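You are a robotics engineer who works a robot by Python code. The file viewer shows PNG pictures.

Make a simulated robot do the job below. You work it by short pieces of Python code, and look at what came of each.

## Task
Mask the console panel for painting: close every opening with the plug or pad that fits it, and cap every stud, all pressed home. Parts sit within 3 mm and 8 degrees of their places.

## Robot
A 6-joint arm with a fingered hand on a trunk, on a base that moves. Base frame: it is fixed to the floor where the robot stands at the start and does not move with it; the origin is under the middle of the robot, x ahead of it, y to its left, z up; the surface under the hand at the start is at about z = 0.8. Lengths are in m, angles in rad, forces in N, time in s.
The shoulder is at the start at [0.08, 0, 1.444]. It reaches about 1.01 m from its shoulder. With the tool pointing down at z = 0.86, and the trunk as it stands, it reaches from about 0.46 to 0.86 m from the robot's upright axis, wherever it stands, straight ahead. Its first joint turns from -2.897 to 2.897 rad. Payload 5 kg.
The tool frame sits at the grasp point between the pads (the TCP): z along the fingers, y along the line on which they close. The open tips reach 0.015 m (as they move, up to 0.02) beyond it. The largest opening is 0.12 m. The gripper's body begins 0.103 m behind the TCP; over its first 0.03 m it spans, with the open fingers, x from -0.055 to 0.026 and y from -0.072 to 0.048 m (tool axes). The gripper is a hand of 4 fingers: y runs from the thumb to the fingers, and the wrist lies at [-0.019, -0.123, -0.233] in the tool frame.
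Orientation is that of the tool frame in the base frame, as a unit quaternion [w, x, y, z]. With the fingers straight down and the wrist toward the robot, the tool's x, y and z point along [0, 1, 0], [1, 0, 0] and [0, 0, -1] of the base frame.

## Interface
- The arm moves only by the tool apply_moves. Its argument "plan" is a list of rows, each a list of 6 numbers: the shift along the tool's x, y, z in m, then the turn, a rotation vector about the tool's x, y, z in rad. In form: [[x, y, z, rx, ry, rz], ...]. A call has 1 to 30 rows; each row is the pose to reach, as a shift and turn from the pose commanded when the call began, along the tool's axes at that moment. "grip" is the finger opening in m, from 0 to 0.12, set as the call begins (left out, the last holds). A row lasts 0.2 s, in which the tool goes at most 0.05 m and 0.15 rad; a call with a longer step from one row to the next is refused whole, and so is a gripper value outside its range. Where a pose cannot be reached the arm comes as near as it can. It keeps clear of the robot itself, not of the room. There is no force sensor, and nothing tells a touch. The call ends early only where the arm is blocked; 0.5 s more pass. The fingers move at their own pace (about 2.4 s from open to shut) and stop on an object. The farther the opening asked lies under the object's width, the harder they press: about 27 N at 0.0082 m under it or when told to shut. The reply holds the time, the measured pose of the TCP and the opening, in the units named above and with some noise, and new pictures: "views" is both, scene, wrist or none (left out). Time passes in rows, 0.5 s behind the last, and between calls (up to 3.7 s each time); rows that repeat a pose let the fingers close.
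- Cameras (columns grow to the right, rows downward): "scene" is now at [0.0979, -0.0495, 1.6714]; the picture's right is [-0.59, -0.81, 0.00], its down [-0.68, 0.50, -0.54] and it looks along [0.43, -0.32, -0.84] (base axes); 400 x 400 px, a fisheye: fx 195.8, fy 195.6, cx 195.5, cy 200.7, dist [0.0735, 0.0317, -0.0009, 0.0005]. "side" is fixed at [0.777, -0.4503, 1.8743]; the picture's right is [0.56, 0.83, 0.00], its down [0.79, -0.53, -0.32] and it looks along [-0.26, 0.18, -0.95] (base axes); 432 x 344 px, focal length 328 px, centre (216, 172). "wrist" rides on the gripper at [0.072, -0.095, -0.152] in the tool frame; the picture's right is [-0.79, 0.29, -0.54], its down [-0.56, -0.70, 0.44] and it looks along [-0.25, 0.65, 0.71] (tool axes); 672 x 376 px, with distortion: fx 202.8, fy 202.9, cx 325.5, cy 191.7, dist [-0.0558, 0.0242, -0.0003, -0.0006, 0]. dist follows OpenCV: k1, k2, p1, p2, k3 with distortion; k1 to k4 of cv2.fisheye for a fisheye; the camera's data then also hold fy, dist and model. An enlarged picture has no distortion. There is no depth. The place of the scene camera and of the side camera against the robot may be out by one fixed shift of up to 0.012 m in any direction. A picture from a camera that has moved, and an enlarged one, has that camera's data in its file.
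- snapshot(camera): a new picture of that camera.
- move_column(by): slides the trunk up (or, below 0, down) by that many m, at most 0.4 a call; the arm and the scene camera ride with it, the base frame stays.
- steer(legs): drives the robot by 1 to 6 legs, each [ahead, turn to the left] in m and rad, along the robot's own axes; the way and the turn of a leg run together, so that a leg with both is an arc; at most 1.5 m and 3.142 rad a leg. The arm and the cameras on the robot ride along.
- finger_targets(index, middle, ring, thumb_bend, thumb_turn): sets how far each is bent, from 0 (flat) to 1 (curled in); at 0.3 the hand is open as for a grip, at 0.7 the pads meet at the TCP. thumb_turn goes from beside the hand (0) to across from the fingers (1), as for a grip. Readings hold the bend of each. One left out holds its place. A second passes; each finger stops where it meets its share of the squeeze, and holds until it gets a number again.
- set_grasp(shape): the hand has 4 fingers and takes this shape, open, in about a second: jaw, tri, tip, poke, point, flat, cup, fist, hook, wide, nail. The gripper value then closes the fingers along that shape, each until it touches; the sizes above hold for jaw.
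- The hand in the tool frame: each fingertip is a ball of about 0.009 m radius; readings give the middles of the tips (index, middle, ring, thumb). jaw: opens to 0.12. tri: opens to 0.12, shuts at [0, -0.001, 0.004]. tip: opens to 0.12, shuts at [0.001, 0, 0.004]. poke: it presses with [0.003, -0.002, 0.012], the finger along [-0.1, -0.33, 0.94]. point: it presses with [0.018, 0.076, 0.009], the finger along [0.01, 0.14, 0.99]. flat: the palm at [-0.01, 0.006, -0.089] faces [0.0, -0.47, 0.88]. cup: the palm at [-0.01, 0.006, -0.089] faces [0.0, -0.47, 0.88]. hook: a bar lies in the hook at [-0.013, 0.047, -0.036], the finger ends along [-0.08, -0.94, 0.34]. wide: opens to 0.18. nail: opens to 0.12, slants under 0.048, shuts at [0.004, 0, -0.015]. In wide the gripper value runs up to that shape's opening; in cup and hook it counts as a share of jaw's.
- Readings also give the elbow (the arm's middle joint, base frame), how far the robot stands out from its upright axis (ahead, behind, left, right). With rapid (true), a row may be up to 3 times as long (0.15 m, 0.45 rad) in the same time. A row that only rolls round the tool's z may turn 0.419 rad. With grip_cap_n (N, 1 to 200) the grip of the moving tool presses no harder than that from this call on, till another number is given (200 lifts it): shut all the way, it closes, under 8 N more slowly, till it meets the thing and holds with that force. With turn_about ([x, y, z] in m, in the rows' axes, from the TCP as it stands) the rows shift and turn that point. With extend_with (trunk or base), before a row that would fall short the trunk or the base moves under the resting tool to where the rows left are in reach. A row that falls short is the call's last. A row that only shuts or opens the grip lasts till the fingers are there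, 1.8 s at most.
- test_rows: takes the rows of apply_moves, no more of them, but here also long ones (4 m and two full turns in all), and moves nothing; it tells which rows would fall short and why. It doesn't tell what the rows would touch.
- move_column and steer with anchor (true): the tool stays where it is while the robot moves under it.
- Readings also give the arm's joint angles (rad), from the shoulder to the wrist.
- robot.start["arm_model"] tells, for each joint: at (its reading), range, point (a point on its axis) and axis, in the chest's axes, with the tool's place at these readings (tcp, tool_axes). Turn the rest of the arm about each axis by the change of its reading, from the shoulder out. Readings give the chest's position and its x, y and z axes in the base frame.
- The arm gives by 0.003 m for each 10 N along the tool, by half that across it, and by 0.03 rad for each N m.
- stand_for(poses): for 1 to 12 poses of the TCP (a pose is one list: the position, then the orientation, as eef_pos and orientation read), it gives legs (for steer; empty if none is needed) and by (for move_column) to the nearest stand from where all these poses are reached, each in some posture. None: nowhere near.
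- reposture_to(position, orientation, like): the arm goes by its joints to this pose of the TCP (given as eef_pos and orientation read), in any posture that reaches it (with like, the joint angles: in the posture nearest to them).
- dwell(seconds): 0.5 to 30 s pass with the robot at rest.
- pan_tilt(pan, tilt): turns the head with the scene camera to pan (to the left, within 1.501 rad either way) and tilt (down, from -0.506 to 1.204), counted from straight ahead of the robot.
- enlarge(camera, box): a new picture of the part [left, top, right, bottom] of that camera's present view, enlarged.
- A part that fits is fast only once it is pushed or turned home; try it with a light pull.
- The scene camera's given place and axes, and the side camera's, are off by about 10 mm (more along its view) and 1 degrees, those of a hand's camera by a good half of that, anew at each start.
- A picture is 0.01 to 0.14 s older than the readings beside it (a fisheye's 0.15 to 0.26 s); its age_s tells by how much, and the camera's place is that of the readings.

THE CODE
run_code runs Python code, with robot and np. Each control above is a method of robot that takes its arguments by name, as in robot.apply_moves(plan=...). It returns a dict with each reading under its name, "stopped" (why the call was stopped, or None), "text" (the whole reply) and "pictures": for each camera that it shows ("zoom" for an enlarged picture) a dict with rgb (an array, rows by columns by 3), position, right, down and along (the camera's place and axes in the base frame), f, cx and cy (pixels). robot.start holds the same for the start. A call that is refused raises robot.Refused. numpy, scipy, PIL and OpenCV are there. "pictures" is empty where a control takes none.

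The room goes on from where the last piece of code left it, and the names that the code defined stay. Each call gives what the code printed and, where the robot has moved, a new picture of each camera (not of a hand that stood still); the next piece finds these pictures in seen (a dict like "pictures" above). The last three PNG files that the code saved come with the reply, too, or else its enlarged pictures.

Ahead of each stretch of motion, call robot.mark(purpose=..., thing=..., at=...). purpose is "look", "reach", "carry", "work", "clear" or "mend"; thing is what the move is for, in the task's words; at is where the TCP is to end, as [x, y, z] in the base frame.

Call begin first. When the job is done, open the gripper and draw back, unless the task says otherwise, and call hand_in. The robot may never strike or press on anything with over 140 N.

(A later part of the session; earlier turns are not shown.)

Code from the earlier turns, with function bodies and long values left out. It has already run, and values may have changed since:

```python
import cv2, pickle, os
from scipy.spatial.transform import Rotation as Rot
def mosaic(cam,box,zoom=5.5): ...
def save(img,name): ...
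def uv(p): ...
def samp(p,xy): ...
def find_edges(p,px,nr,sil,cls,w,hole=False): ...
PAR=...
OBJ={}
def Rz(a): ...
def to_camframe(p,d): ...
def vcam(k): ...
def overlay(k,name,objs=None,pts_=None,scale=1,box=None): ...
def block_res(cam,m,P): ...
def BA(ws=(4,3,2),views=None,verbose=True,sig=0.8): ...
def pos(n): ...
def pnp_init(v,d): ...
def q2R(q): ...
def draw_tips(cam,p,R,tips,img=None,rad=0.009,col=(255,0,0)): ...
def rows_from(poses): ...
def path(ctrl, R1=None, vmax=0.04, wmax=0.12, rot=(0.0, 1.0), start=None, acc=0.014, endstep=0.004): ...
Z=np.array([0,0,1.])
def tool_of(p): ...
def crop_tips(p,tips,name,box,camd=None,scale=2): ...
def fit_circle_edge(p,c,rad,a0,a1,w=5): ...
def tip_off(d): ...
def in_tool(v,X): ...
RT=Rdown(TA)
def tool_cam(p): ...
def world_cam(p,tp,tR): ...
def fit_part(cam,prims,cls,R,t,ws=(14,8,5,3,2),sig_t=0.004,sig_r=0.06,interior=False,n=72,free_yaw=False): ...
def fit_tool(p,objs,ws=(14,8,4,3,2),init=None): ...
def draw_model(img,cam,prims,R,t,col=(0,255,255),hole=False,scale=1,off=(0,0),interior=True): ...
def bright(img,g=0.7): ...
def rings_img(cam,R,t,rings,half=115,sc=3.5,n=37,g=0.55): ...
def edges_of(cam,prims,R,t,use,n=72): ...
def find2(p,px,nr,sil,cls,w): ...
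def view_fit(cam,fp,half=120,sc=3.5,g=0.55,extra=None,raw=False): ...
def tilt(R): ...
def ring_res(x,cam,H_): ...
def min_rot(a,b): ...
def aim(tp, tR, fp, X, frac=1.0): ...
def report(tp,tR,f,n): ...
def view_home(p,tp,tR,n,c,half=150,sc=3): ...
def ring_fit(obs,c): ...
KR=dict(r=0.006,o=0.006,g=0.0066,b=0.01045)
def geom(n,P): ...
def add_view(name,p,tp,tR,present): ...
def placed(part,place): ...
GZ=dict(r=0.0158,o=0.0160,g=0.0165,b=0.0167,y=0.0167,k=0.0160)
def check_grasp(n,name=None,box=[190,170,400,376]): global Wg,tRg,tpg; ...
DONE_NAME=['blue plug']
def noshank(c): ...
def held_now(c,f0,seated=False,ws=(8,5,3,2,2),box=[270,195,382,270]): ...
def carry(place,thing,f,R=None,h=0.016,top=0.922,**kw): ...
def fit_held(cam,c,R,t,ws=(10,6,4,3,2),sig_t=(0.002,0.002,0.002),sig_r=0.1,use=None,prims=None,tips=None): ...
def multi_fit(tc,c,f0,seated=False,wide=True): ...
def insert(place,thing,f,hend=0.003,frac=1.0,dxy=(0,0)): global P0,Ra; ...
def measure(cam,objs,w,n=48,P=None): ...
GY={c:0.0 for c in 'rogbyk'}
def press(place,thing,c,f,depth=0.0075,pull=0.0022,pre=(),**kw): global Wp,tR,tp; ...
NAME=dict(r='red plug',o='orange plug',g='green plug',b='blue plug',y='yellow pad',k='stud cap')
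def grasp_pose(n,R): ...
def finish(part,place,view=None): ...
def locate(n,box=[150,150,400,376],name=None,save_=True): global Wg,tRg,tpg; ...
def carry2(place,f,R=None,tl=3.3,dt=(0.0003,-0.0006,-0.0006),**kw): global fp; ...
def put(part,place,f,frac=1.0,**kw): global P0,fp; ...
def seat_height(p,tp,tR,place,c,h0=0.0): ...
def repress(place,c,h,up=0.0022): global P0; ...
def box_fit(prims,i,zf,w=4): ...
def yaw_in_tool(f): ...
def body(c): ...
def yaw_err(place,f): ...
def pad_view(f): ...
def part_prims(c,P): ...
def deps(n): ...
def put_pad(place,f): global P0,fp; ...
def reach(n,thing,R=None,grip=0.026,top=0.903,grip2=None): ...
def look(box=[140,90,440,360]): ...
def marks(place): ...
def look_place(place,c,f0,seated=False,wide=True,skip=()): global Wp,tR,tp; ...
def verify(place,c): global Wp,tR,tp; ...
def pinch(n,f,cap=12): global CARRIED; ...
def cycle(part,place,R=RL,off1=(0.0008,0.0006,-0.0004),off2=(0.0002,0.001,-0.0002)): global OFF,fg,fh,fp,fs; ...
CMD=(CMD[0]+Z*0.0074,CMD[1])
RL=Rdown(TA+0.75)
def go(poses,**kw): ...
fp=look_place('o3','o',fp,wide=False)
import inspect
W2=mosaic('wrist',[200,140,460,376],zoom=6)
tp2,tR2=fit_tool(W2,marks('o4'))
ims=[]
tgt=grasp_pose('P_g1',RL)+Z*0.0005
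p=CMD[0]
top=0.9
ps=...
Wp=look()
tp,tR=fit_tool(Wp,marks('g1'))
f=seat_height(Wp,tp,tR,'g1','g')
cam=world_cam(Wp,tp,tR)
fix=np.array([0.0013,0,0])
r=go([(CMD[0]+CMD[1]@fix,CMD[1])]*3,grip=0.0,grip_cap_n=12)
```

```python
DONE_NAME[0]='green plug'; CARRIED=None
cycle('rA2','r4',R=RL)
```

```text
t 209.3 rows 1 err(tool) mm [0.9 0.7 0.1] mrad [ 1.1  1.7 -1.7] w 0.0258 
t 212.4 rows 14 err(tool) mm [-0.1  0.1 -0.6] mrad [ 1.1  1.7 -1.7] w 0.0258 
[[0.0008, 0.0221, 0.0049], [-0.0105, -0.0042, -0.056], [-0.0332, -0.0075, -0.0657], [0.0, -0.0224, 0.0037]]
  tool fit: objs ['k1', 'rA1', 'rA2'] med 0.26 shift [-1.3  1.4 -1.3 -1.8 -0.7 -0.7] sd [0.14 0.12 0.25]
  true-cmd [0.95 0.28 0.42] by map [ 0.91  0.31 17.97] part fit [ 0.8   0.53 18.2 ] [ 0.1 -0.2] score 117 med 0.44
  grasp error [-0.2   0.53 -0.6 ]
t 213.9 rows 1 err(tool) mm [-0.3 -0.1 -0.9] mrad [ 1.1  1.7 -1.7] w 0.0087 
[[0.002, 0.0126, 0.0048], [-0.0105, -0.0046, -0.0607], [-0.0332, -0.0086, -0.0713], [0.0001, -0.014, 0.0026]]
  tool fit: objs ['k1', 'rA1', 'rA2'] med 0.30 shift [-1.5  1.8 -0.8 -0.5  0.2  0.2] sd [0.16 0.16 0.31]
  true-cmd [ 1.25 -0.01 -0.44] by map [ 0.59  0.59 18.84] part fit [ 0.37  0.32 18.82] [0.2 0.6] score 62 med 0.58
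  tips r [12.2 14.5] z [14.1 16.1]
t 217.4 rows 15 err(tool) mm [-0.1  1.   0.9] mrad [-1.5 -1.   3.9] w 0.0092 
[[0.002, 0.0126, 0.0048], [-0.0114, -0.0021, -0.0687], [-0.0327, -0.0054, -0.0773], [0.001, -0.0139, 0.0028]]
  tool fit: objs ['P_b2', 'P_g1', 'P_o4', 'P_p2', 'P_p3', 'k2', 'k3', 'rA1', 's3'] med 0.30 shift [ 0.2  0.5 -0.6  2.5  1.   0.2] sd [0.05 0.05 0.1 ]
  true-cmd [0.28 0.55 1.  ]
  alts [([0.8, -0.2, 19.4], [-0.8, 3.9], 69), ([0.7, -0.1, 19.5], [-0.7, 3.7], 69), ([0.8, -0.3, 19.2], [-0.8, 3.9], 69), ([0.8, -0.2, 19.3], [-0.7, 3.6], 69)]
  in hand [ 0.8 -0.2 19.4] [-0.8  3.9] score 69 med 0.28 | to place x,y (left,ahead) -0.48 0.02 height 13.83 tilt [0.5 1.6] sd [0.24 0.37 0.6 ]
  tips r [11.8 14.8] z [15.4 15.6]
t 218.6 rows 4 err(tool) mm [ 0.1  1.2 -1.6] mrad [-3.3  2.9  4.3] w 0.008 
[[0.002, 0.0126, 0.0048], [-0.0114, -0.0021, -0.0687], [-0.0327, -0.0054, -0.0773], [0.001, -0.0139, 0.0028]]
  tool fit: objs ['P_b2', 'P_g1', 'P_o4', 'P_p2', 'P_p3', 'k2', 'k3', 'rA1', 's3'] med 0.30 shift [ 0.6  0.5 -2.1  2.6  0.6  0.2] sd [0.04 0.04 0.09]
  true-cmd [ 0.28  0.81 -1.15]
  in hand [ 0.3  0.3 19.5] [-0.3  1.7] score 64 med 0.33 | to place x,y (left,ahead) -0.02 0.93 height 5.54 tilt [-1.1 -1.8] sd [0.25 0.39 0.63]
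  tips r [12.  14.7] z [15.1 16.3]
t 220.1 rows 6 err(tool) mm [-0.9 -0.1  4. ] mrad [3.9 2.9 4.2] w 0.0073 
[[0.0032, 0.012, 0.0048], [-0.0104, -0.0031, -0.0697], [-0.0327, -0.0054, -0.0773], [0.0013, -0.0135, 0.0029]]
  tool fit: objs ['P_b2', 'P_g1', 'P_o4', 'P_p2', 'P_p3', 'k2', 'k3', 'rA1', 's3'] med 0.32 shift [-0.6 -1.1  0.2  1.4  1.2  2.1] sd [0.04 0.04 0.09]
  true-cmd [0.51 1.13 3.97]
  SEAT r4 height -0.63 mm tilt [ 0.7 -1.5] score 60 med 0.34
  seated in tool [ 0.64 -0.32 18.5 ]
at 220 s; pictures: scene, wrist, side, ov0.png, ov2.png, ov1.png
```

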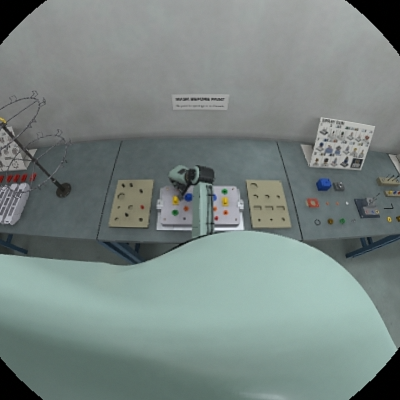

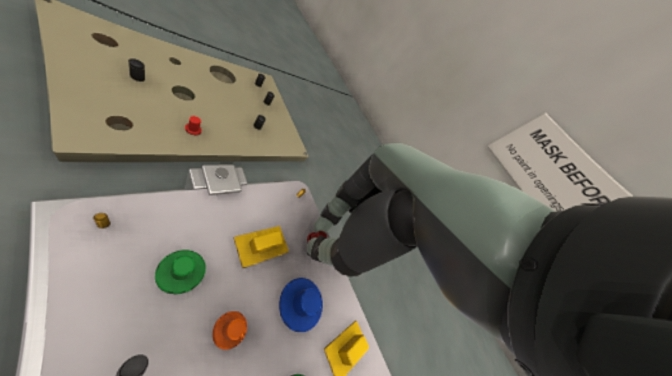

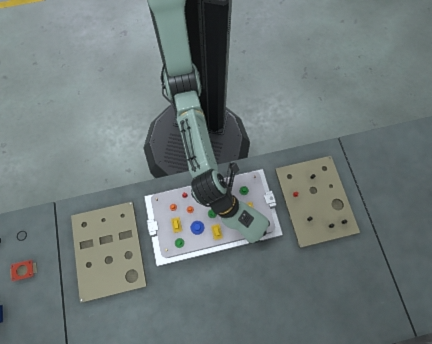

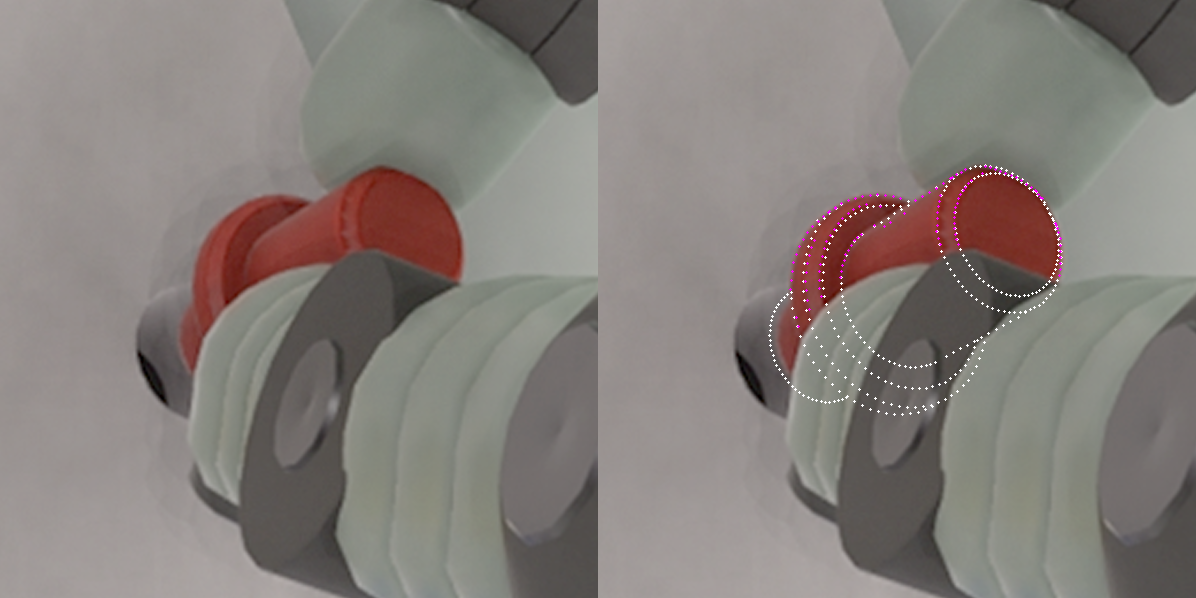

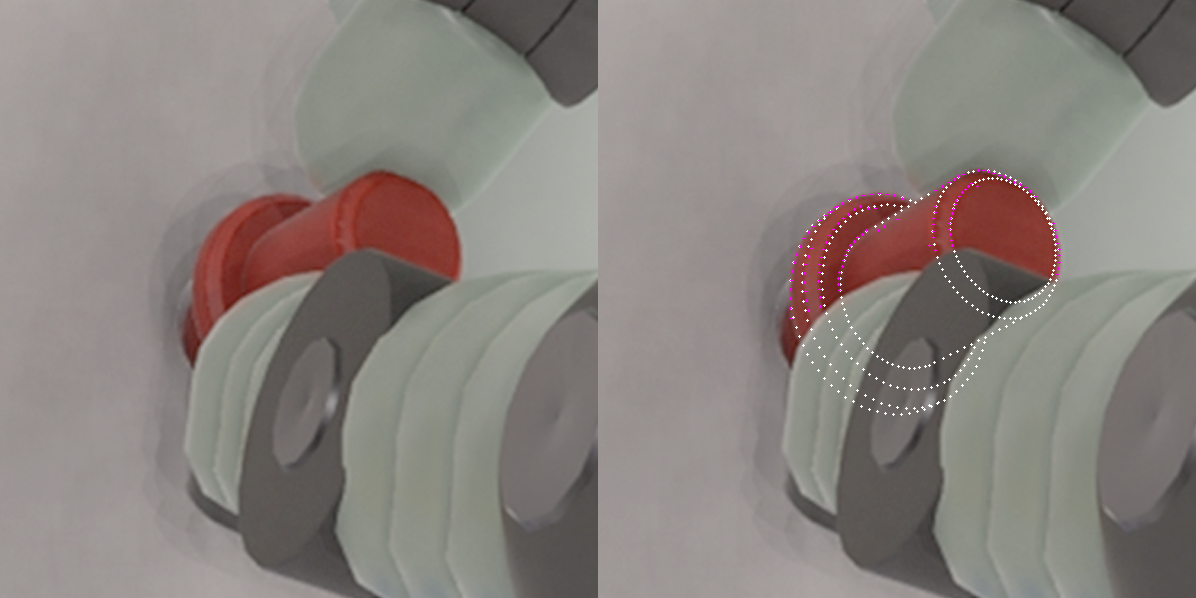

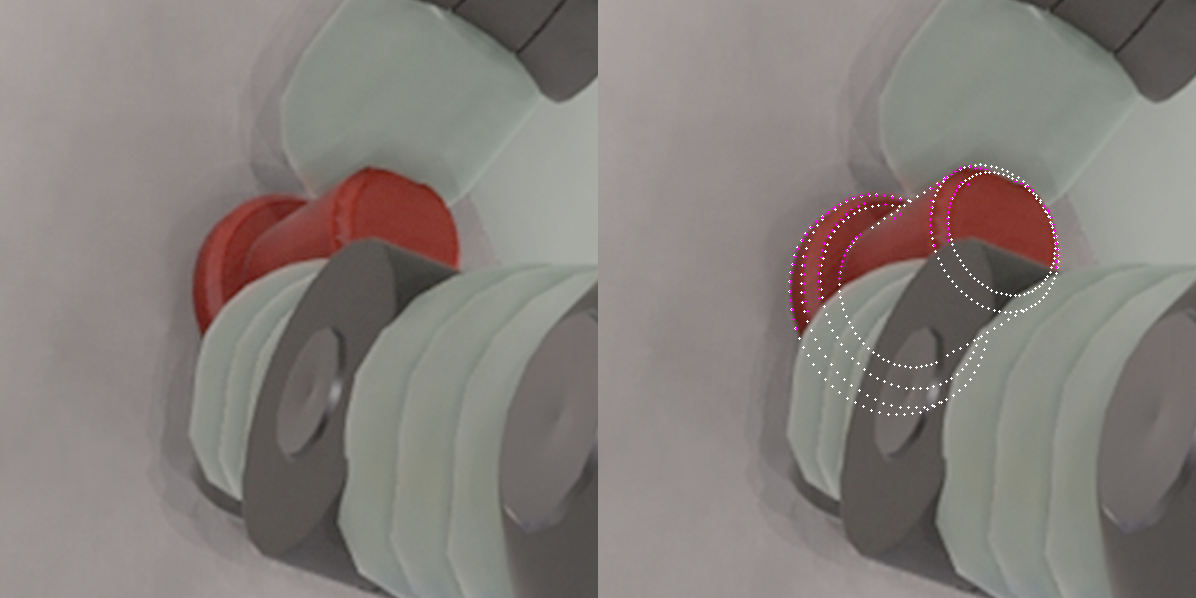

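```python
finish('rA2','r4')
cycle('rA1','r3',R=RL)
```

```text
t 221.8 rows 1 err(tool) mm [ 0.  -0.3 -0.5] mrad [-1.7  1.8  4.2] w 0.0262 
t 224.4 rows 11 err(tool) mm [-1.2 -1.  -0.3] mrad [-3.9 -2.2  1.1] w 0.0265 
[[0.0015, 0.022, 0.0056], [-0.0121, -0.0038, -0.0556], [-0.0335, -0.0088, -0.0656], [0.0, -0.0231, 0.0023]]
  tool fit: objs ['k1', 'rA1'] med 0.27 shift [-0.5  0.1 -0.9 -0.   0.1  0.2] sd [0.2  0.07 0.28]
  true-cmd [-0.06  0.91 -0.42] by map [ 1.96 -0.38 18.81] part fit [ 1.83 -0.26 18.96] [-0.1  0.1] score 121 med 0.42
  grasp error [ 0.83 -0.26  0.16]
t 225.9 rows 1 err(tool) mm [-1.4 -0.9 -0.1] mrad [-3.9 -2.2  1.1] w 0.007 
[[0.0035, 0.01, 0.0052], [-0.0102, -0.0035, -0.0616], [-0.0343, -0.0081, -0.0715], [-0.0008, -0.0147, 0.0031]]
  tool fit: objs ['k1'] med 0.34 shift [-0.5 -0.1 -0.8 -0.4 -0.1  0.3] sd [0.69 0.31 0.93]
  true-cmd [-0.32  0.95 -0.41] by map [ 2.23 -0.43 18.8 ] part fit [ 2.13 -1.44 19.11] [0.2 0.5] score 75 med 0.58
  tips r [11.4 13.7] z [14.  15.9]
t 229.0 rows 13 err(tool) mm [-1.3 -0.5 -0.3] mrad [ 1.9 -3.2  1. ] w 0.0068 
[[0.0035, 0.01, 0.0052], [-0.011, -0.0026, -0.069], [-0.0328, -0.0055, -0.0781], [-0.0008, -0.0147, 0.0031]]
  tool fit: objs ['P_b1', 'P_g1', 'P_g2', 'P_g3', 'P_o2', 'P_o3', 'P_p2', 'P_r2', 'k1', 'k2', 'k3', 'k4', 's2', 's3'] med 0.24 shift [ 0.2 -0.2 -1.   1.7  2.5  0.7] sd [0.05 0.06 0.08]
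  true-cmd [-0.14  0.49 -0.56]
  alts [([2.0, -1.6, 19.6], [-0.3, 2.1], 71), ([1.9, -1.4, 19.8], [-0.4, 2.1], 70), ([2.0, -1.5, 19.7], [-0.4, 2.2], 70), ([2.1, -1.6, 19.5], [-0.3, 2.2], 70)]
  in hand [ 2.  -1.6 19.6] [-0.3  2.1] score 71 med 0.35 | to place x,y (left,ahead) -1.15 0.55 height 15.49 tilt [-0.1  0. ] sd [0.25 0.39 0.65]
  tips r [11.1 14. ] z [14.8 16. ]
t 230.2 rows 4 err(tool) mm [ 0.1 -0.1 -4.7] mrad [-2.3 -3.9  1. ] w 0.0073 
[[0.0035, 0.01, 0.0052], [-0.011, -0.0026, -0.069], [-0.0329, -0.0055, -0.0779], [-0.0001, -0.0145, 0.0031]]
  tool fit: objs ['P_b1', 'P_g1', 'P_g2', 'P_o2', 'P_o3', 'P_p2', 'P_r2', 'k2', 'k3', 's2'] med 0.28 shift [0.8 0.7 0.4 0.7 1.2 0.8] sd [0.05 0.06 0.09]
  true-cmd [-0.1   0.82 -4.27]
  in hand [ 3.6 -2.  18.2] [-2.6  5. ] score 72 med 0.41 | to place x,y (left,ahead) 0.91 -1.04 height 8.54 tilt [0.2 3.6] sd [0.23 0.37 0.6 ]
  tips r [10.8 14.1] z [14.  14.1]
NOT ENTERED?
at 230 s; pictures: scene, wrist, side, ov0.png, ov2.png
```

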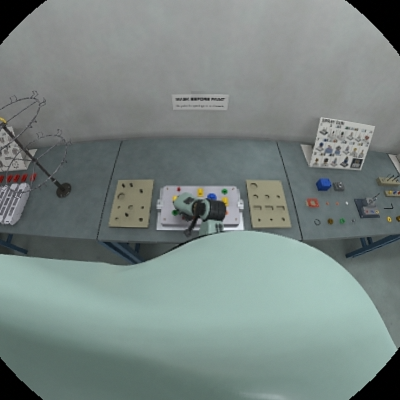

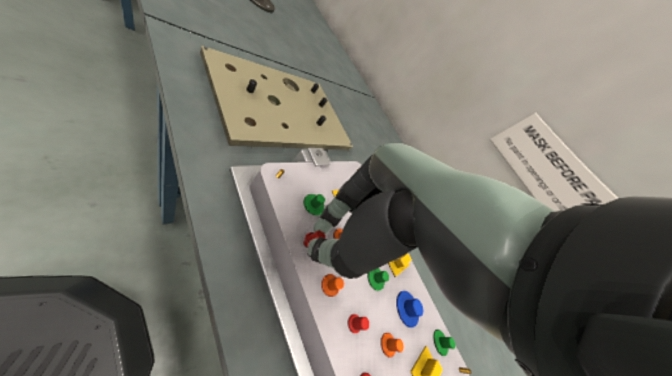

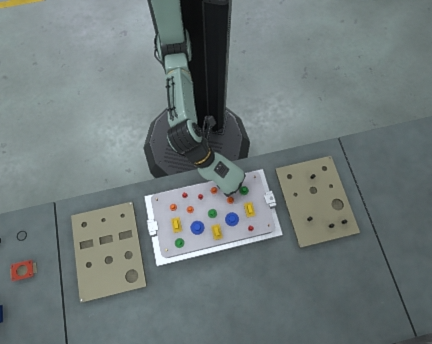

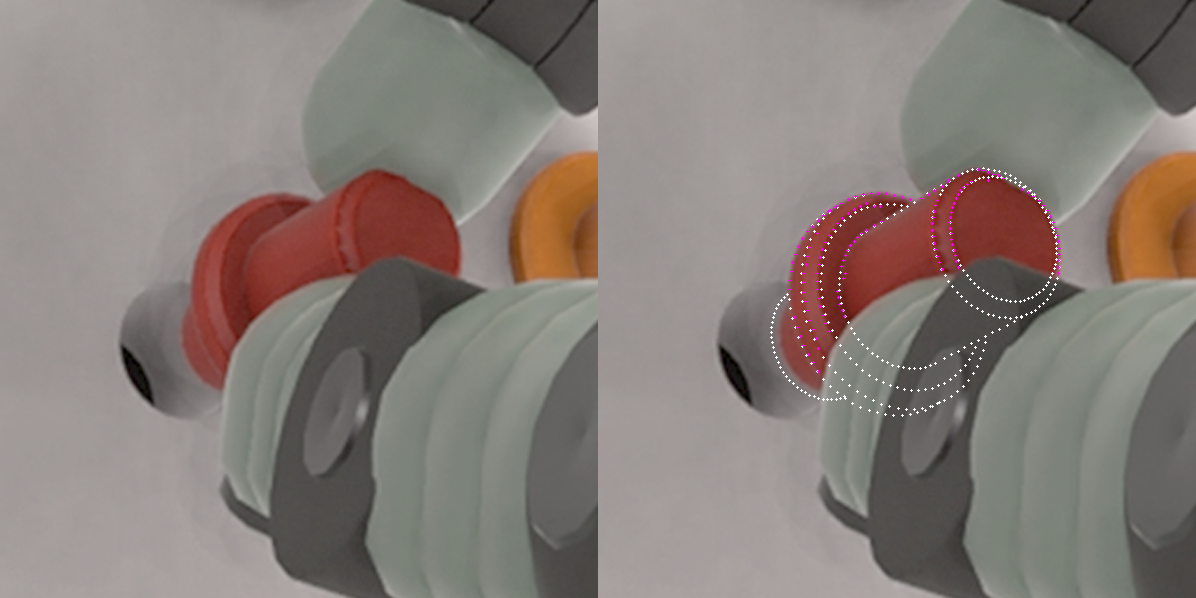

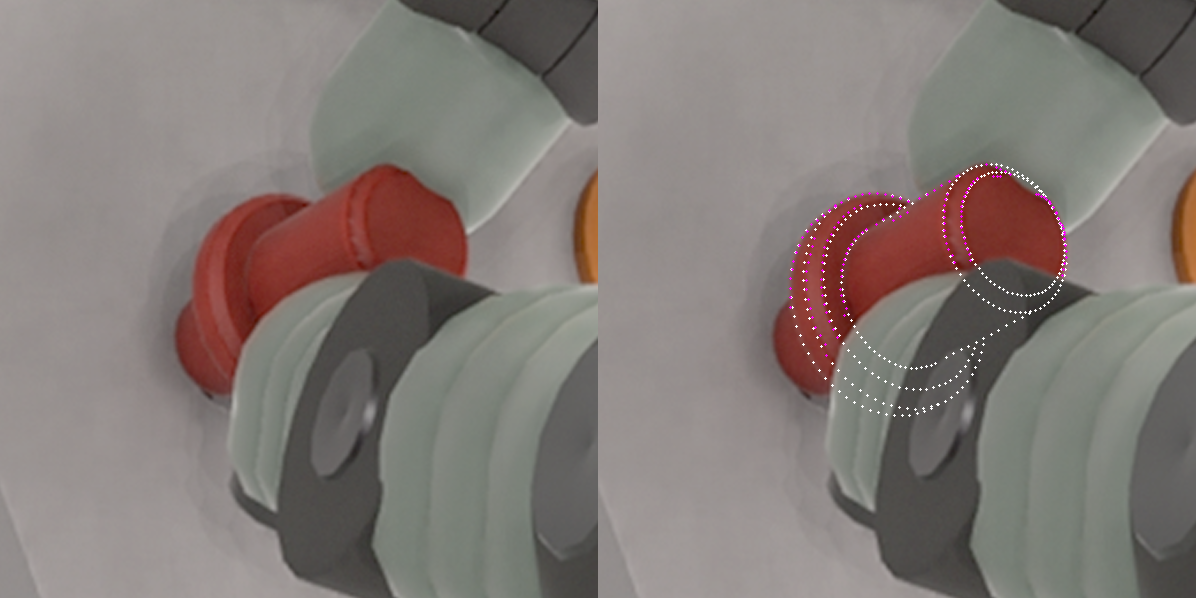

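```python
tg=CMD[0]+Z*0.0075+RT@np.array([-0.0003,0.0005,0])
robot.mark(purpose='mend',thing='red plug',at=list(map(float,tg)))
r=go([(CMD[0]+Z*0.005,CMD[1]),(tg,CMD[1])]); print(r['fingertips'])
fp=look_place('r3','r',fp)
```

```text
t 231.1 rows 2 err(tool) mm [ 1.5  0.3 -0.9] mrad [ 2.7 -0.1  1.1] w 0.0064 
[[0.0025, 0.0104, 0.0045], [-0.0109, -0.0032, -0.0702], [-0.0329, -0.0055, -0.0779], [0.002, -0.0154, 0.0022]]
  tool fit: objs ['P_b1', 'P_g1', 'P_g2', 'P_g3', 'P_o2', 'P_o3', 'P_p2', 'P_r2', 'k2', 'k3', 'k4', 's2'] med 0.26 shift [-1.3 -0.2  0.7 -0.5  2.4 -0.4] sd [0.05 0.06 0.09]
  true-cmd [ 0.28 -0.58 -0.82]
  alts [([3.5, -1.9, 19.5], [-0.6, 3.3], 66), ([3.5, -1.9, 19.4], [-0.5, 3.1], 66), ([3.5, -1.9, 19.4], [-0.5, 3.2], 65), ([3.4, -1.8, 19.6], [-0.6, 3.1], 65)]
  in hand [ 3.5 -1.9 19.5] [-0.6  3.3] score 66 med 0.35 | to place x,y (left,ahead) 1.01 -1.81 height 11.31 tilt [0.5 1.1] sd [0.23 0.37 0.6 ]
  tips r [11.4 14.5] z [15.7 16.5]
at 231 s; pictures: scene, wrist, side, ov1.png
```

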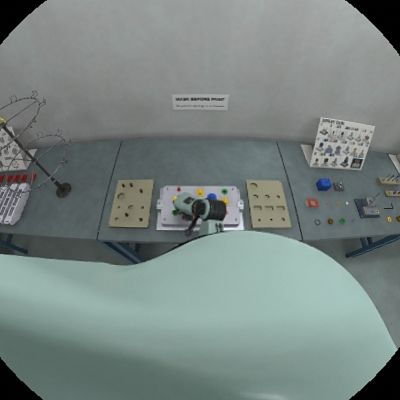

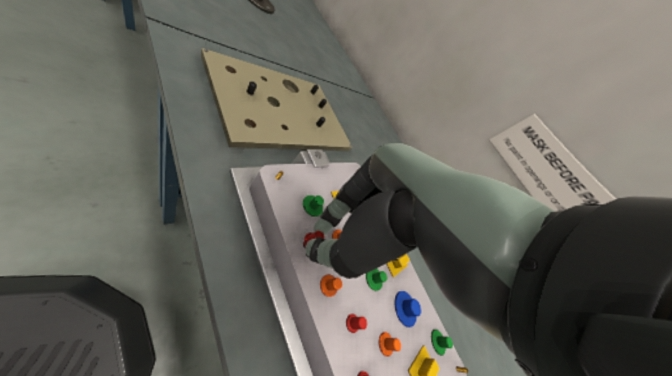

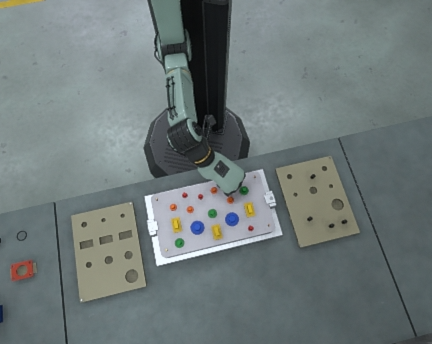

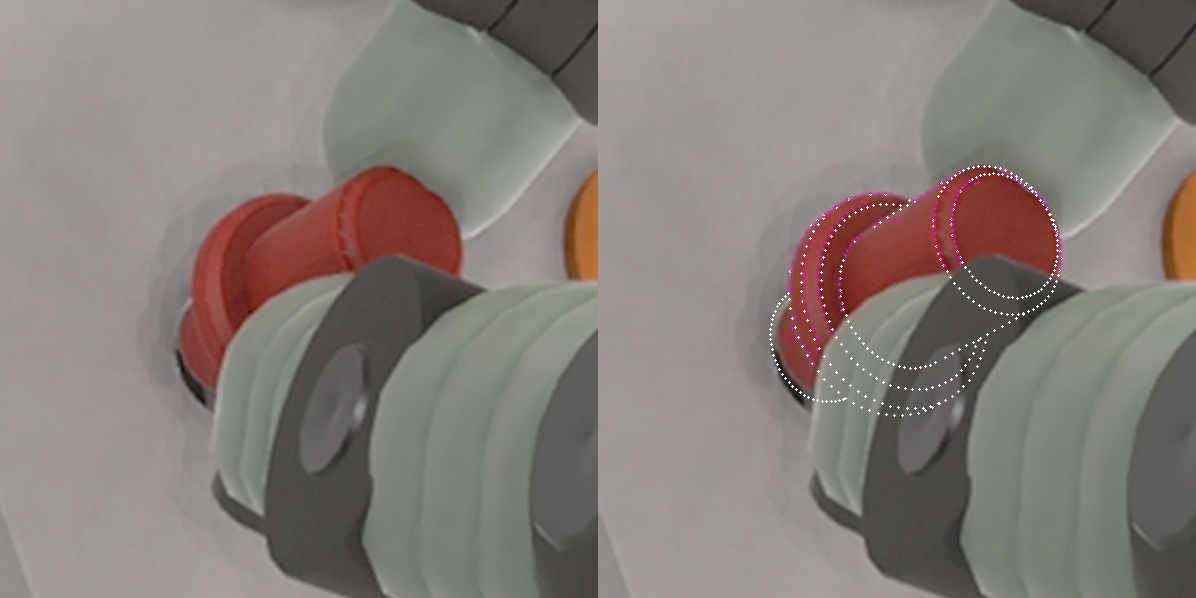

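```python
fs=put('rA1','r3',fp,pull=0.0015)
```

```text
t 232.4 rows 4 err(tool) mm [ 1.   0.6 -1.6] mrad [0.  2.1 2.4] w 0.0064 
[[0.0017, 0.0094, 0.0049], [-0.0111, -0.0038, -0.0692], [-0.0339, -0.0047, -0.0775], [0.001, -0.015, 0.0032]]
  tool fit: objs ['P_b1', 'P_g1', 'P_g2', 'P_o2', 'P_o3', 'P_p2', 'P_r2', 'k2', 'k3', 'k4', 's2'] med 0.28 shift [ 0.4 -0.9  0.2  1.2  1.4  0.4] sd [0.05 0.06 0.09]
  true-cmd [ 0.85  0.14 -2.08]
  in hand [ 3.  -2.  19.3] [-0.7  2.8] score 67 med 0.48 | to place x,y (left,ahead) 0.14 0.89 height 4.99 tilt [-0.4 -0.1] sd [0.23 0.36 0.6 ]
  tips r [10.8 13.9] z [14.9 15.4]
t 234.1 rows 6 err(tool) mm [-0.5  0.7  0.3] mrad [ 3.4 -0.  -0.4] w 0.004 
[[0.0017, 0.0094, 0.0049], [-0.0109, -0.0032, -0.0697], [-0.0328, -0.0054, -0.0783], [-0.0003, -0.0151, 0.004]]
  tool fit: objs ['P_b1', 'P_g1', 'P_g2', 'P_o2', 'P_o3', 'P_p2', 'P_r2', 'k2', 'k3', 's2'] med 0.29 shift [-1.1  0.6 -0.   0.7  3.1 -0.8] sd [0.05 0.06 0.09]
  true-cmd [0.54 0.39 1.27]
  SEAT r3 height -0.19 mm tilt [-1.1  0. ] score 76 med 0.34
  seated in tool [ 3.6  -2.43 19.06]
at 234 s; pictures: scene, wrist, side, ov2.png, ov1.png
```

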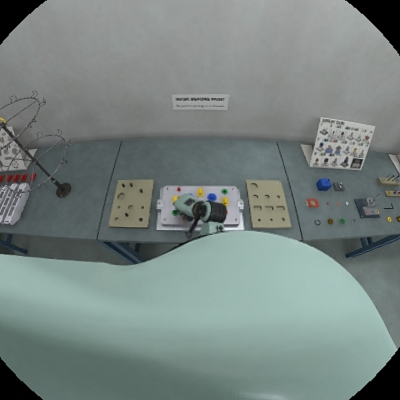

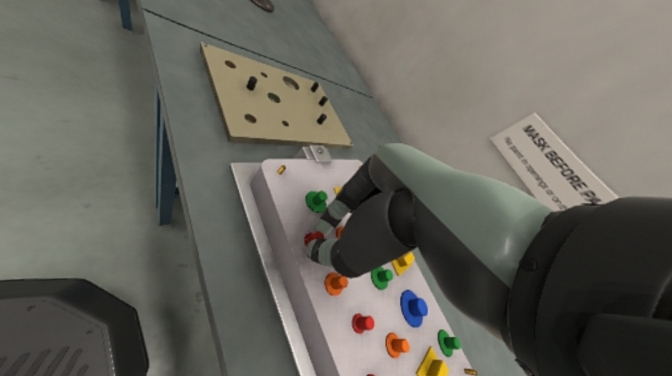

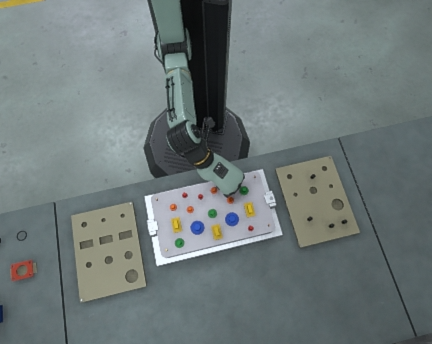

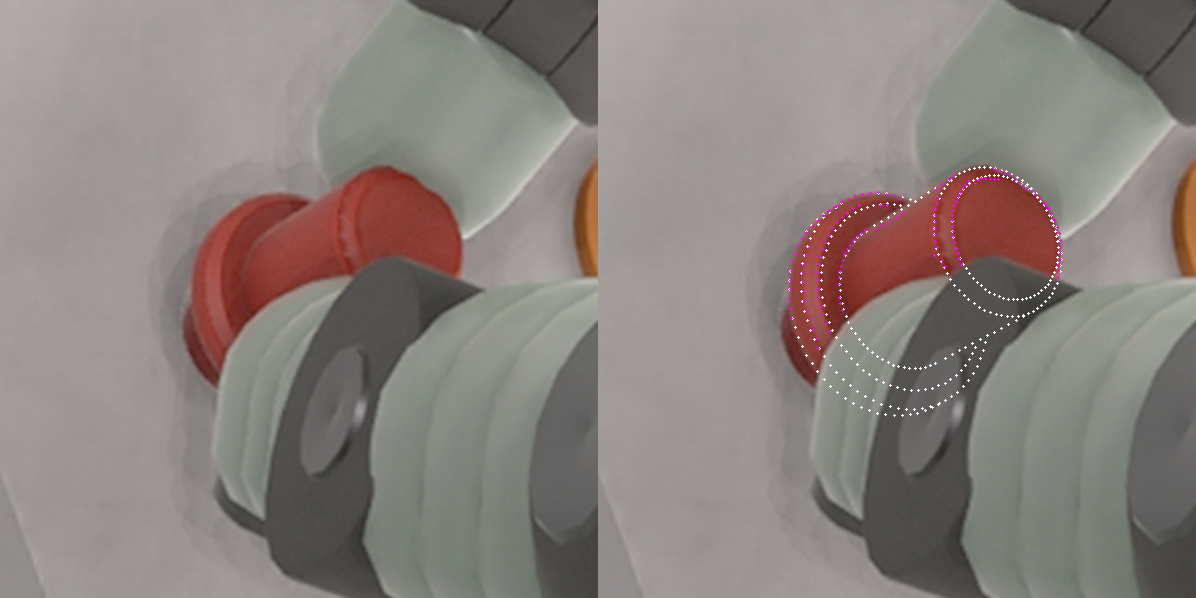

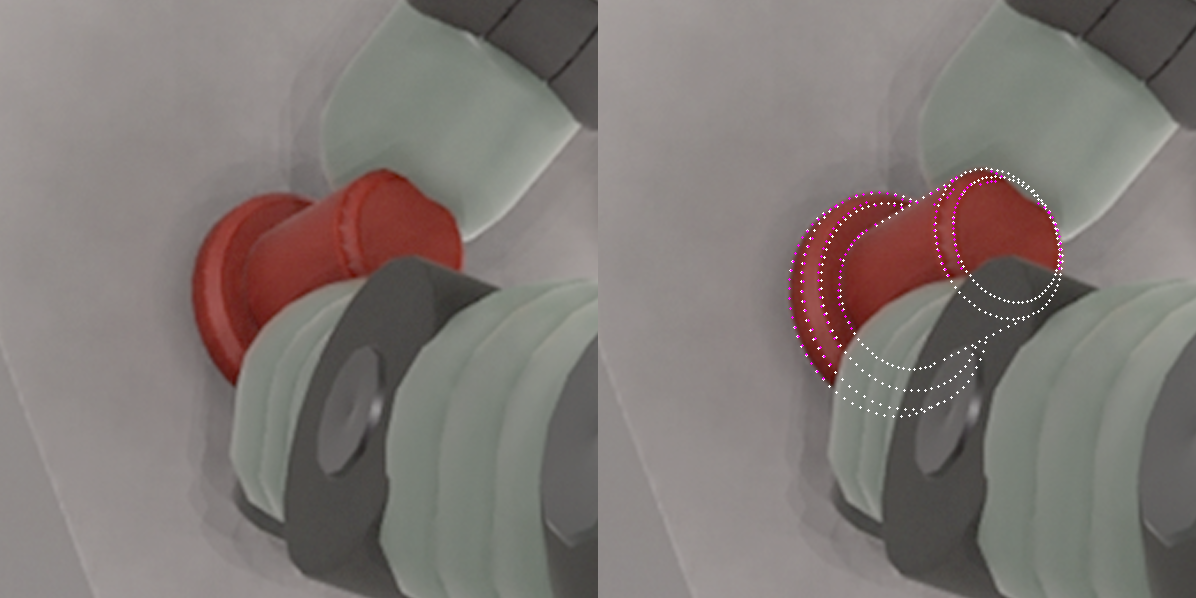

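```python
finish('rA1','r3')
a=robot.enlarge(camera='wrist',box=[225,60,337,123])['pictures']['zoom']['rgb']
b=robot.enlarge(camera='wrist',box=[240,135,352,198])['pictures']['zoom']['rgb']
c_=robot.enlarge(camera='wrist',box=[270,68,382,131])['pictures']['zoom']['rgb']
from PIL import Image
im=np.concatenate([a,b,c_],0)
Image.fromarray(im).resize((im.shape[1]*3//2,im.shape[0]*3//2),Image.BICUBIC).save('caps.png')
print(body('k'), geom('k1',PAR), geom('s1',PAR), OBJ['k1'], OBJ['s1'], KR, GY)
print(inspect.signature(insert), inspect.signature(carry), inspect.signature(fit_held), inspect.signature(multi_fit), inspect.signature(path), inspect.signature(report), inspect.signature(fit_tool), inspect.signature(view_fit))
```

```text
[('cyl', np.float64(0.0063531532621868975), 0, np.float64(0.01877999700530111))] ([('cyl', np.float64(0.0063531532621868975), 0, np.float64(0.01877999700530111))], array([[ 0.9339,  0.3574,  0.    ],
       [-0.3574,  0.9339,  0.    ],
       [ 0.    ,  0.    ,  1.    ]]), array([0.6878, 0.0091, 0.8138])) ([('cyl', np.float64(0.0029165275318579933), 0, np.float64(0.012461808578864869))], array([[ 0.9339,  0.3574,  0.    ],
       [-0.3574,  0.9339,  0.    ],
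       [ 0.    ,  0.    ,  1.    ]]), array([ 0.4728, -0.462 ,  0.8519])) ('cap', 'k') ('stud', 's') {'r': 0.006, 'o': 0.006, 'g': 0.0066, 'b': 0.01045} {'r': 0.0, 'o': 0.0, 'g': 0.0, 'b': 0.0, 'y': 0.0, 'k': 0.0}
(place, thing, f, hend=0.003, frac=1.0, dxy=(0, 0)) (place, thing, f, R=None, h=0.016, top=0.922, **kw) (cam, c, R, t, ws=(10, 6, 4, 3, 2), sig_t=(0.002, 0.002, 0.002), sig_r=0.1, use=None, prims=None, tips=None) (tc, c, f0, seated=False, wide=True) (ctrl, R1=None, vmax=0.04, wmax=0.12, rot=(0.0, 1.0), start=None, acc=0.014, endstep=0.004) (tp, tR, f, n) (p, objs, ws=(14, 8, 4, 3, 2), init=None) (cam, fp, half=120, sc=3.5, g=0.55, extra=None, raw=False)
at 234 s; pictures: caps.png
```

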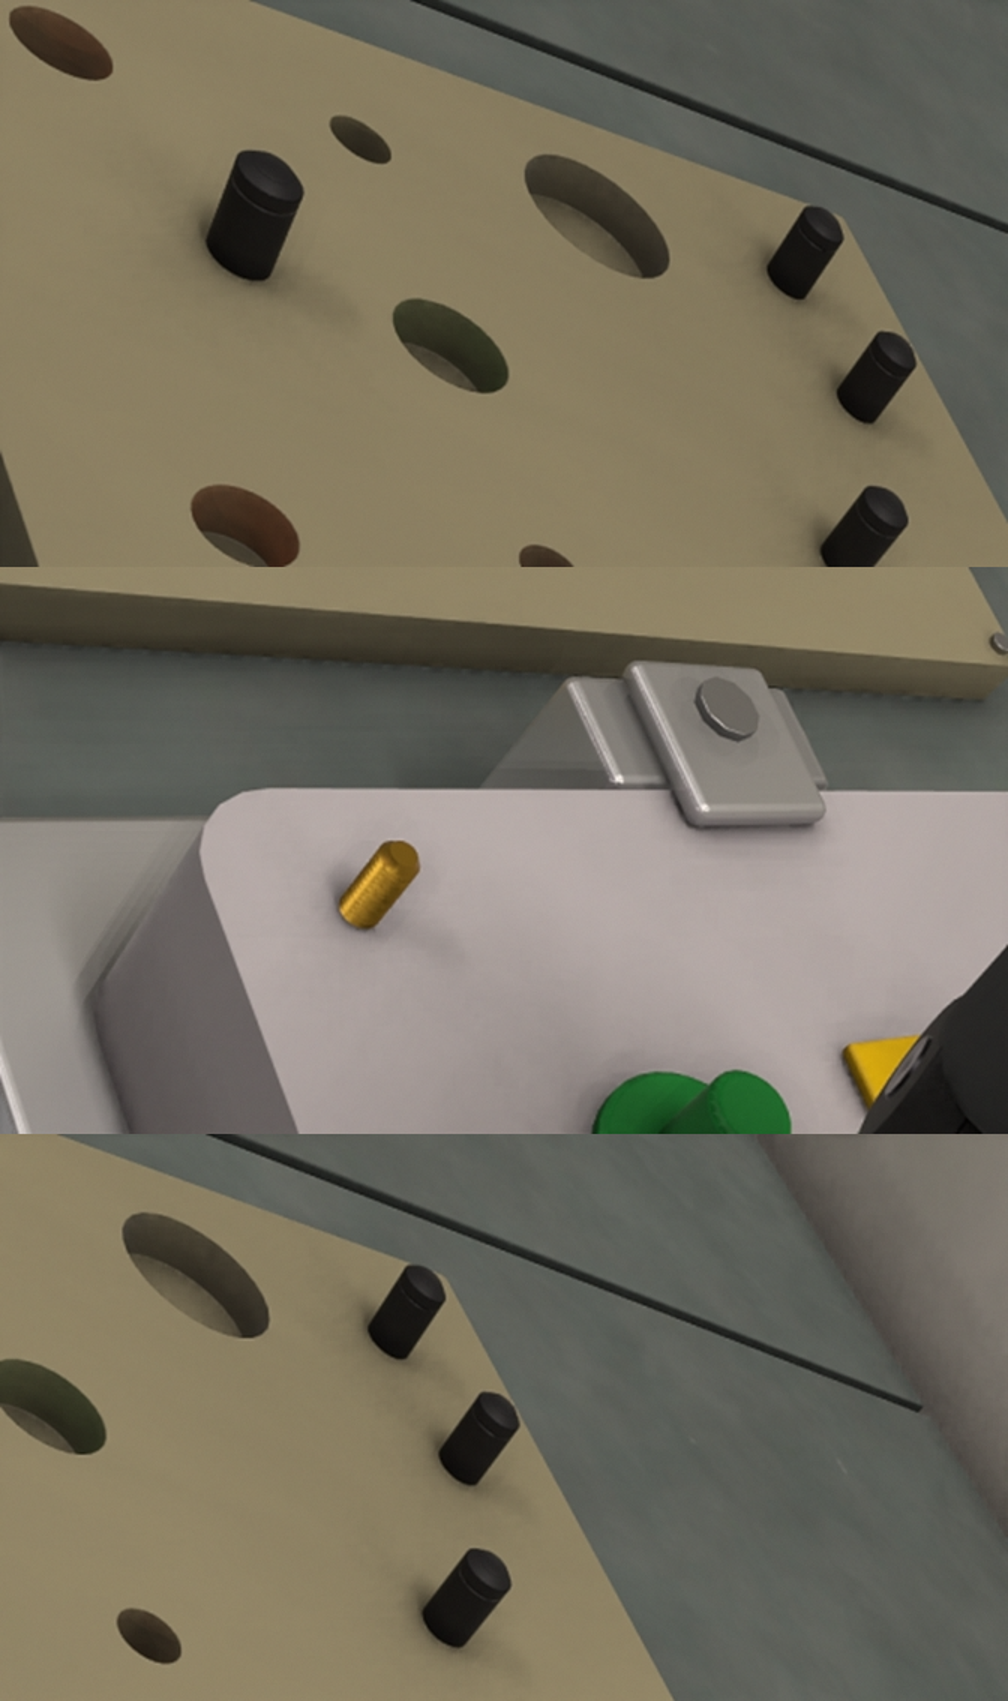

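```python
GZ['k']=0.0190; KR['k']=0.0064
OFF=np.array((0.0006,0.0006,-0.0004))
reach('k1',NAME['k'],R=RL); fg=locate('k1')
tc=tool_cam(Wp) if False else None
```

```text
t 235.8 rows 1 err(tool) mm [-1.3 -0.4 -1.1] mrad [0.1 2.2 1.3] w 0.0243 
t 238.8 rows 13 err(tool) mm [-1.5  0.3 -0.3] mrad [ 2.8  0.5 -1.7] w 0.0242 
[[0.0009, 0.0227, 0.005], [-0.0108, -0.0033, -0.0564], [-0.033, -0.0076, -0.0657], [0.0003, -0.0232, 0.0046]]
  true-cmd [-1.54  1.26 -0.3 ] by map [ 3.18 -0.59 18.9 ] part fit [ 3.23 -0.77 18.95] [-0.1 -0.2] score 4 med 1.01
at 239 s; pictures: scene, wrist, side, ov0.png
```

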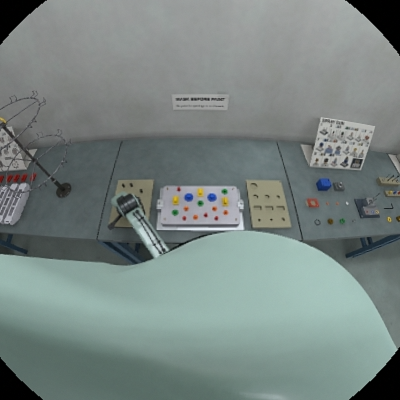

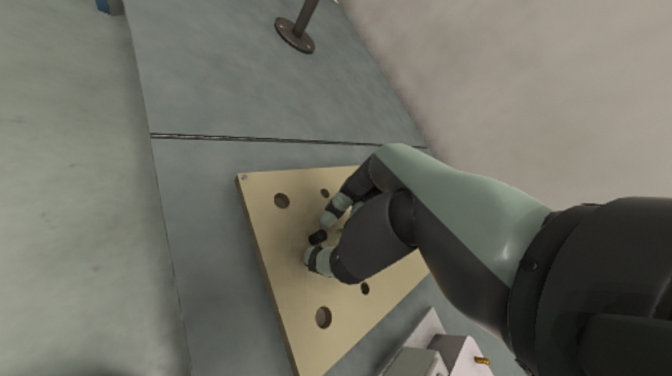

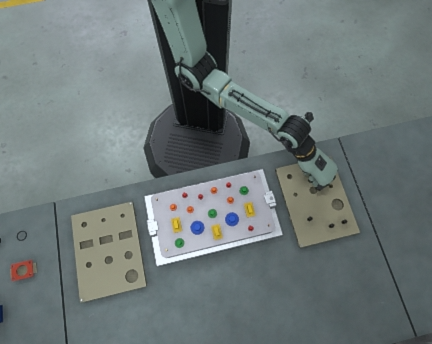

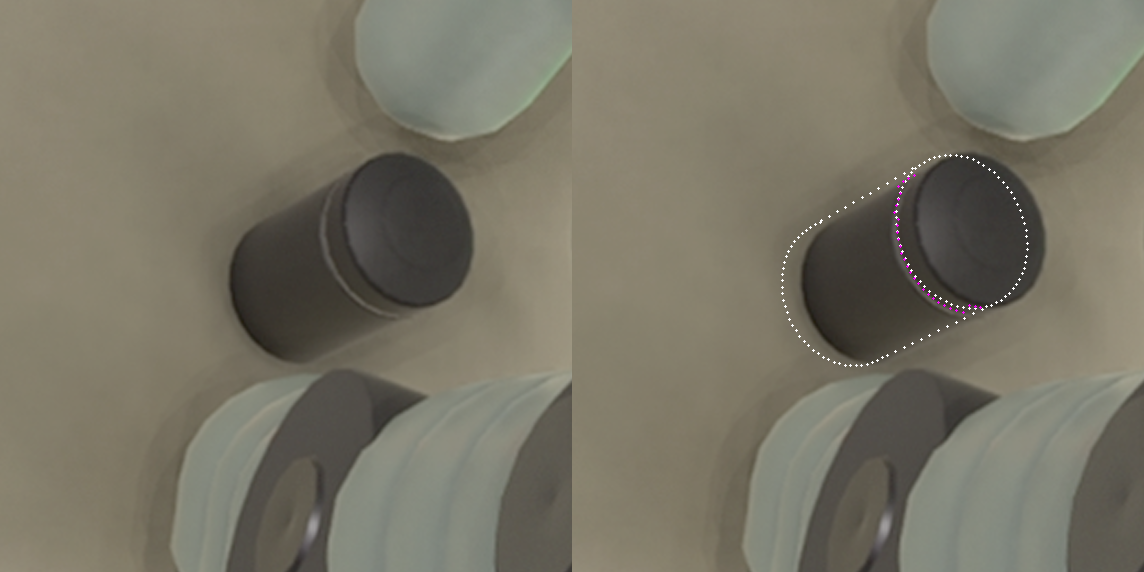

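```python
from scipy.optimize import least_squares
from scipy.ndimage import map_coordinates, gaussian_filter
def prj(cam,P):
    d=np.atleast_2d(P)-cam['position']; z=d@cam['along']
    return np.stack([cam['cx']+cam['f']*(d@cam['right'])/z-0.5,cam['cy']+cam['f']*(d@cam['down'])/z-0.5],1)
CAPM=dict(r=0.00635,H=0.0186,zg=0.0153,rg=0.00635)
def cap_feats(cam,R,t,M):
    """part-frame samples: (kind, angle rel. to camera azimuth, z, radius)"""
    cl=R.T@(cam['position']-t); az=np.arctan2(cl[1],cl[0]); dh=np.hypot(cl[0],cl[1])
    a=np.arccos(M['r']/dh)
    P=[];T=[];K=[]
    def circ(th,z,r,k):
        for x in th:
            P.append([r*np.cos(az+x),r*np.sin(az+x),z]); T.append([-np.sin(az+x),np.cos(az+x),0]); K.append(k)
    circ(np.linspace(-a,a,33)[1:-1],0,M['r'],0)
    circ(np.linspace(a,2*np.pi-a,33)[1:-1],M['H'],M['r'],1)
    for s in (-1,1):
        for z in np.linspace(0.0015,M['H']-0.0015,14):
            P.append([M['r']*np.cos(az+s*a),M['r']*np.sin(az+s*a),z]); T.append([0,0,1]); K.append(2)
    circ(np.linspace(-a*0.85,a*0.85,25),M['zg'],M['rg'],3)
    circ(np.linspace(-a*0.85,a*0.85,25),M['H'],M['r'],4)
    P=np.array(P)@R.T+t; T=np.array(T)@R.T; K=np.array(K)
    u=prj(cam,P); tg=prj(cam,P+T*1e-4)-u; tg/=np.linalg.norm(tg,axis=1)[:,None]
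    n=np.stack([tg[:,1],-tg[:,0]],1); c0=prj(cam,t+R[:,2]*M['H']/2)[0]; c1=prj(cam,t+R[:,2]*M['H'])[0]
    ref=np.where((K>=3)[:,None],c1,c0); n*=np.sign(((u-ref)*n).sum(1))[:,None]
    return u,n,K
def cap_meas(cam,u,n,K,w):
    if 'lum' not in cam:
        im=cam['rgb'].astype(float); cam['lum']=gaussian_filter(im.mean(2),0.7)
    L=cam['lum']; s=np.arange(-w-4,w+4.01,0.25)
    X=u[:,0,None]+n[:,0,None]*s; Y=u[:,1,None]+n[:,1,None]*s
    pr=map_coordinates(L,[Y,X],order=3,mode='nearest'); off=np.full(len(u),np.nan); st=np.zeros(len(u))
    ok=np.abs(s)<=w
    for i in range(len(u)):
        p=pr[i]
        if K[i]<3:
            g=np.gradient(p,0.25); ins=np.roll(p,10); out=np.roll(p,-10)
            sc=np.where(ok&(ins<DARK)&(out>ins*1.35+6),g,0)
        elif K[i]==3: sc=np.where(ok&(np.roll(p,10)<DARK)&(np.roll(p,-10)<DARK),p-np.maximum(np.roll(p,8),np.roll(p,-8)),0)
        else: sc=np.where(ok&(np.roll(p,10)<DARK)&(np.roll(p,-10)<DARK),np.minimum(np.roll(p,8),np.roll(p,-8))-p,0)
        j=np.argmax(sc)
        if sc[j]>(2.5 if K[i]<3 else 1.5) and 0<j<len(s)-1 and sc[j-1]>0 and sc[j+1]>0:
            den=sc[j-1]-2*sc[j]+sc[j+1]; off[i]=s[j]+(0.25*0.5*(sc[j-1]-sc[j+1])/den if den<0 else 0); st[i]=sc[j]
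    return off,st
DARK=48
def fit_cap(cam,R,t,ws=(14,8,4,2.5,2),sig_t=(0.003,0.003,0.003),sig_r=0.1,free=(),M=None,wk=(1,0.8,1,0.6,0.0),t0=None,R0=None):
    M=dict(CAPM if M is None else M); t0=t.copy() if t0 is None else t0; R0=R.copy() if R0 is None else R0
    x=np.r_[(t-t0)*1000,0,0,np.zeros(len(free))]; rv=Rot.from_matrix(R0.T@R).as_rotvec(); x[3:5]=rv[:2]*100
    def un(x):
        m=dict(M)
        for i,k in enumerate(free): m[k]=M[k]+x[5+i]/1000
        return R0@Rot.from_rotvec([x[3]/100,x[4]/100,0]).as_matrix(),t0+x[:3]/1000,m
    for w in ws:
        u,n,K=cap_feats(cam,*un(x)); off,st=cap_meas(cam,u,n,K,w); W=np.array(wk)[K]; g=np.isfinite(off)&(W>0); q=u+n*np.nan_to_num(off)[:,None]
        def res(x):
            uu,nn,_=cap_feats(cam,*un(x)); e=((q-uu)*nn).sum(1)[g]; s_=max(0.5,w/5)
            e=np.sign(e)*s_*np.sqrt(np.log1p((e/s_)**2))
            return np.r_[e*W[g]/0.7,x[:3]/1000/np.array(sig_t),x[3:5]/100/sig_r,x[5:]/2]
        sol=least_squares(res,x); x=sol.x
    R_,t_,m=un(x); u,n,K=cap_feats(cam,R_,t_,m); e=((q-u)*n).sum(1)
    cov=np.linalg.inv(sol.jac.T@sol.jac)
    return dict(c='k',R=R_,t=t_,M=m,score=int((np.abs(e[g])<1).sum()),med=float(np.median(np.abs(e[g]))),q=q,g=g,u=u,K=K,e=e,sd=np.sqrt(np.diag(cov)),cnt=[int((g&(K==k)&(np.abs(e)<1)).sum()) for k in range(5)])
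def view_cap(cam,f,half=85,sc=3.5,extra=None,raw=False):
    c0=prj(cam,f['t']+f['R'][:,2]*0.007)[0]; x0,y0=int(c0[0]-half),int(c0[1]-half)
    im=(255*(cam['rgb'][y0:y0+2*half,x0:x0+2*half]/255.)**0.55).astype(np.uint8); im=cv2.resize(im,None,fx=sc,fy=sc,interpolation=cv2.INTER_CUBIC)
    if not raw:
        cv=lambda p:(int(round((p[0]-x0+0.5)*sc-0.5)),int(round((p[1]-y0+0.5)*sc-0.5)))
        for p in f['u']: cv2.circle(im,cv(p),1,(255,255,255),-1)
        for p in f['q'][f['g']]: cv2.circle(im,cv(p),1,(255,0,255),-1)
        if extra is not None:
            for p in prj(cam,extra): cv2.circle(im,cv(p),1,(0,255,255),-1)
    return im
Wp=look(); tc=tool_cam(Wp); print(tc.keys(), tc['position'], tc['f'])
f=fit_cap(tc,fg['R'],fg['t'],sig_t=(0.003,0.003,0.0007),sig_r=0.005,free=('r','H','zg'),wk=(1,0.8,1,0.6,0.3))
print(f['t']*1000,tilt(f['R']),f['M'],f['score'],f['med'],f['cnt'],f['sd'])
c0=prj(tc,f['t']+f['R'][:,2]*0.009)[0].astype(int); print(tc['rgb'][c0[1]-30:c0[1]+30:6,c0[0]-30:c0[0]+30:6].mean(2).round())
save(np.concatenate([view_cap(tc,f,raw=True),view_cap(tc,f)],1),'ov1.png')
```

```text
dict_keys(['position', 'right', 'down', 'along', 'rgb', 'f', 'cx', 'cy', 'cam', 'g']) [ 0.0797 -0.1056 -0.17  ] 1169.4
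[ 1.7291  0.278  18.9143] [-0.088  -0.2015] {'r': np.float64(0.006420255156801613), 'H': np.float64(0.01857934887607632), 'zg': np.float64(0.015519092362154109), 'rg': 0.00635} 115 0.17435105000845408 [29, 31, 14, 21, 20] [0.2887 0.3882 0.6879 0.2953 0.4752 0.0414 0.1643 0.1751]
[[41. 40. 44. 25. 23. 10. 20. 18. 14. 15.]
 [40. 26. 23. 18. 17. 18. 23. 20. 18. 16.]
 [22. 17. 16. 24. 16. 22. 27. 21. 20. 17.]
 [16. 16. 15. 25. 14. 17. 29. 24. 20. 17.]
 [15. 13. 15. 20. 15.  9. 30. 24. 19. 17.]
 [14. 14. 13. 14. 13. 14. 27. 22. 18. 14.]
 [14. 14. 13. 14. 30. 15. 10. 20. 18. 16.]
 [12. 13. 14. 14. 14. 25. 15.  7. 17. 16.]
 [13. 15. 14. 14. 15. 15. 28. 16. 10. 14.]
 [14. 15. 15. 15. 15. 18. 18. 25. 26. 27.]]
at 239 s; pictures: ov1.png
```

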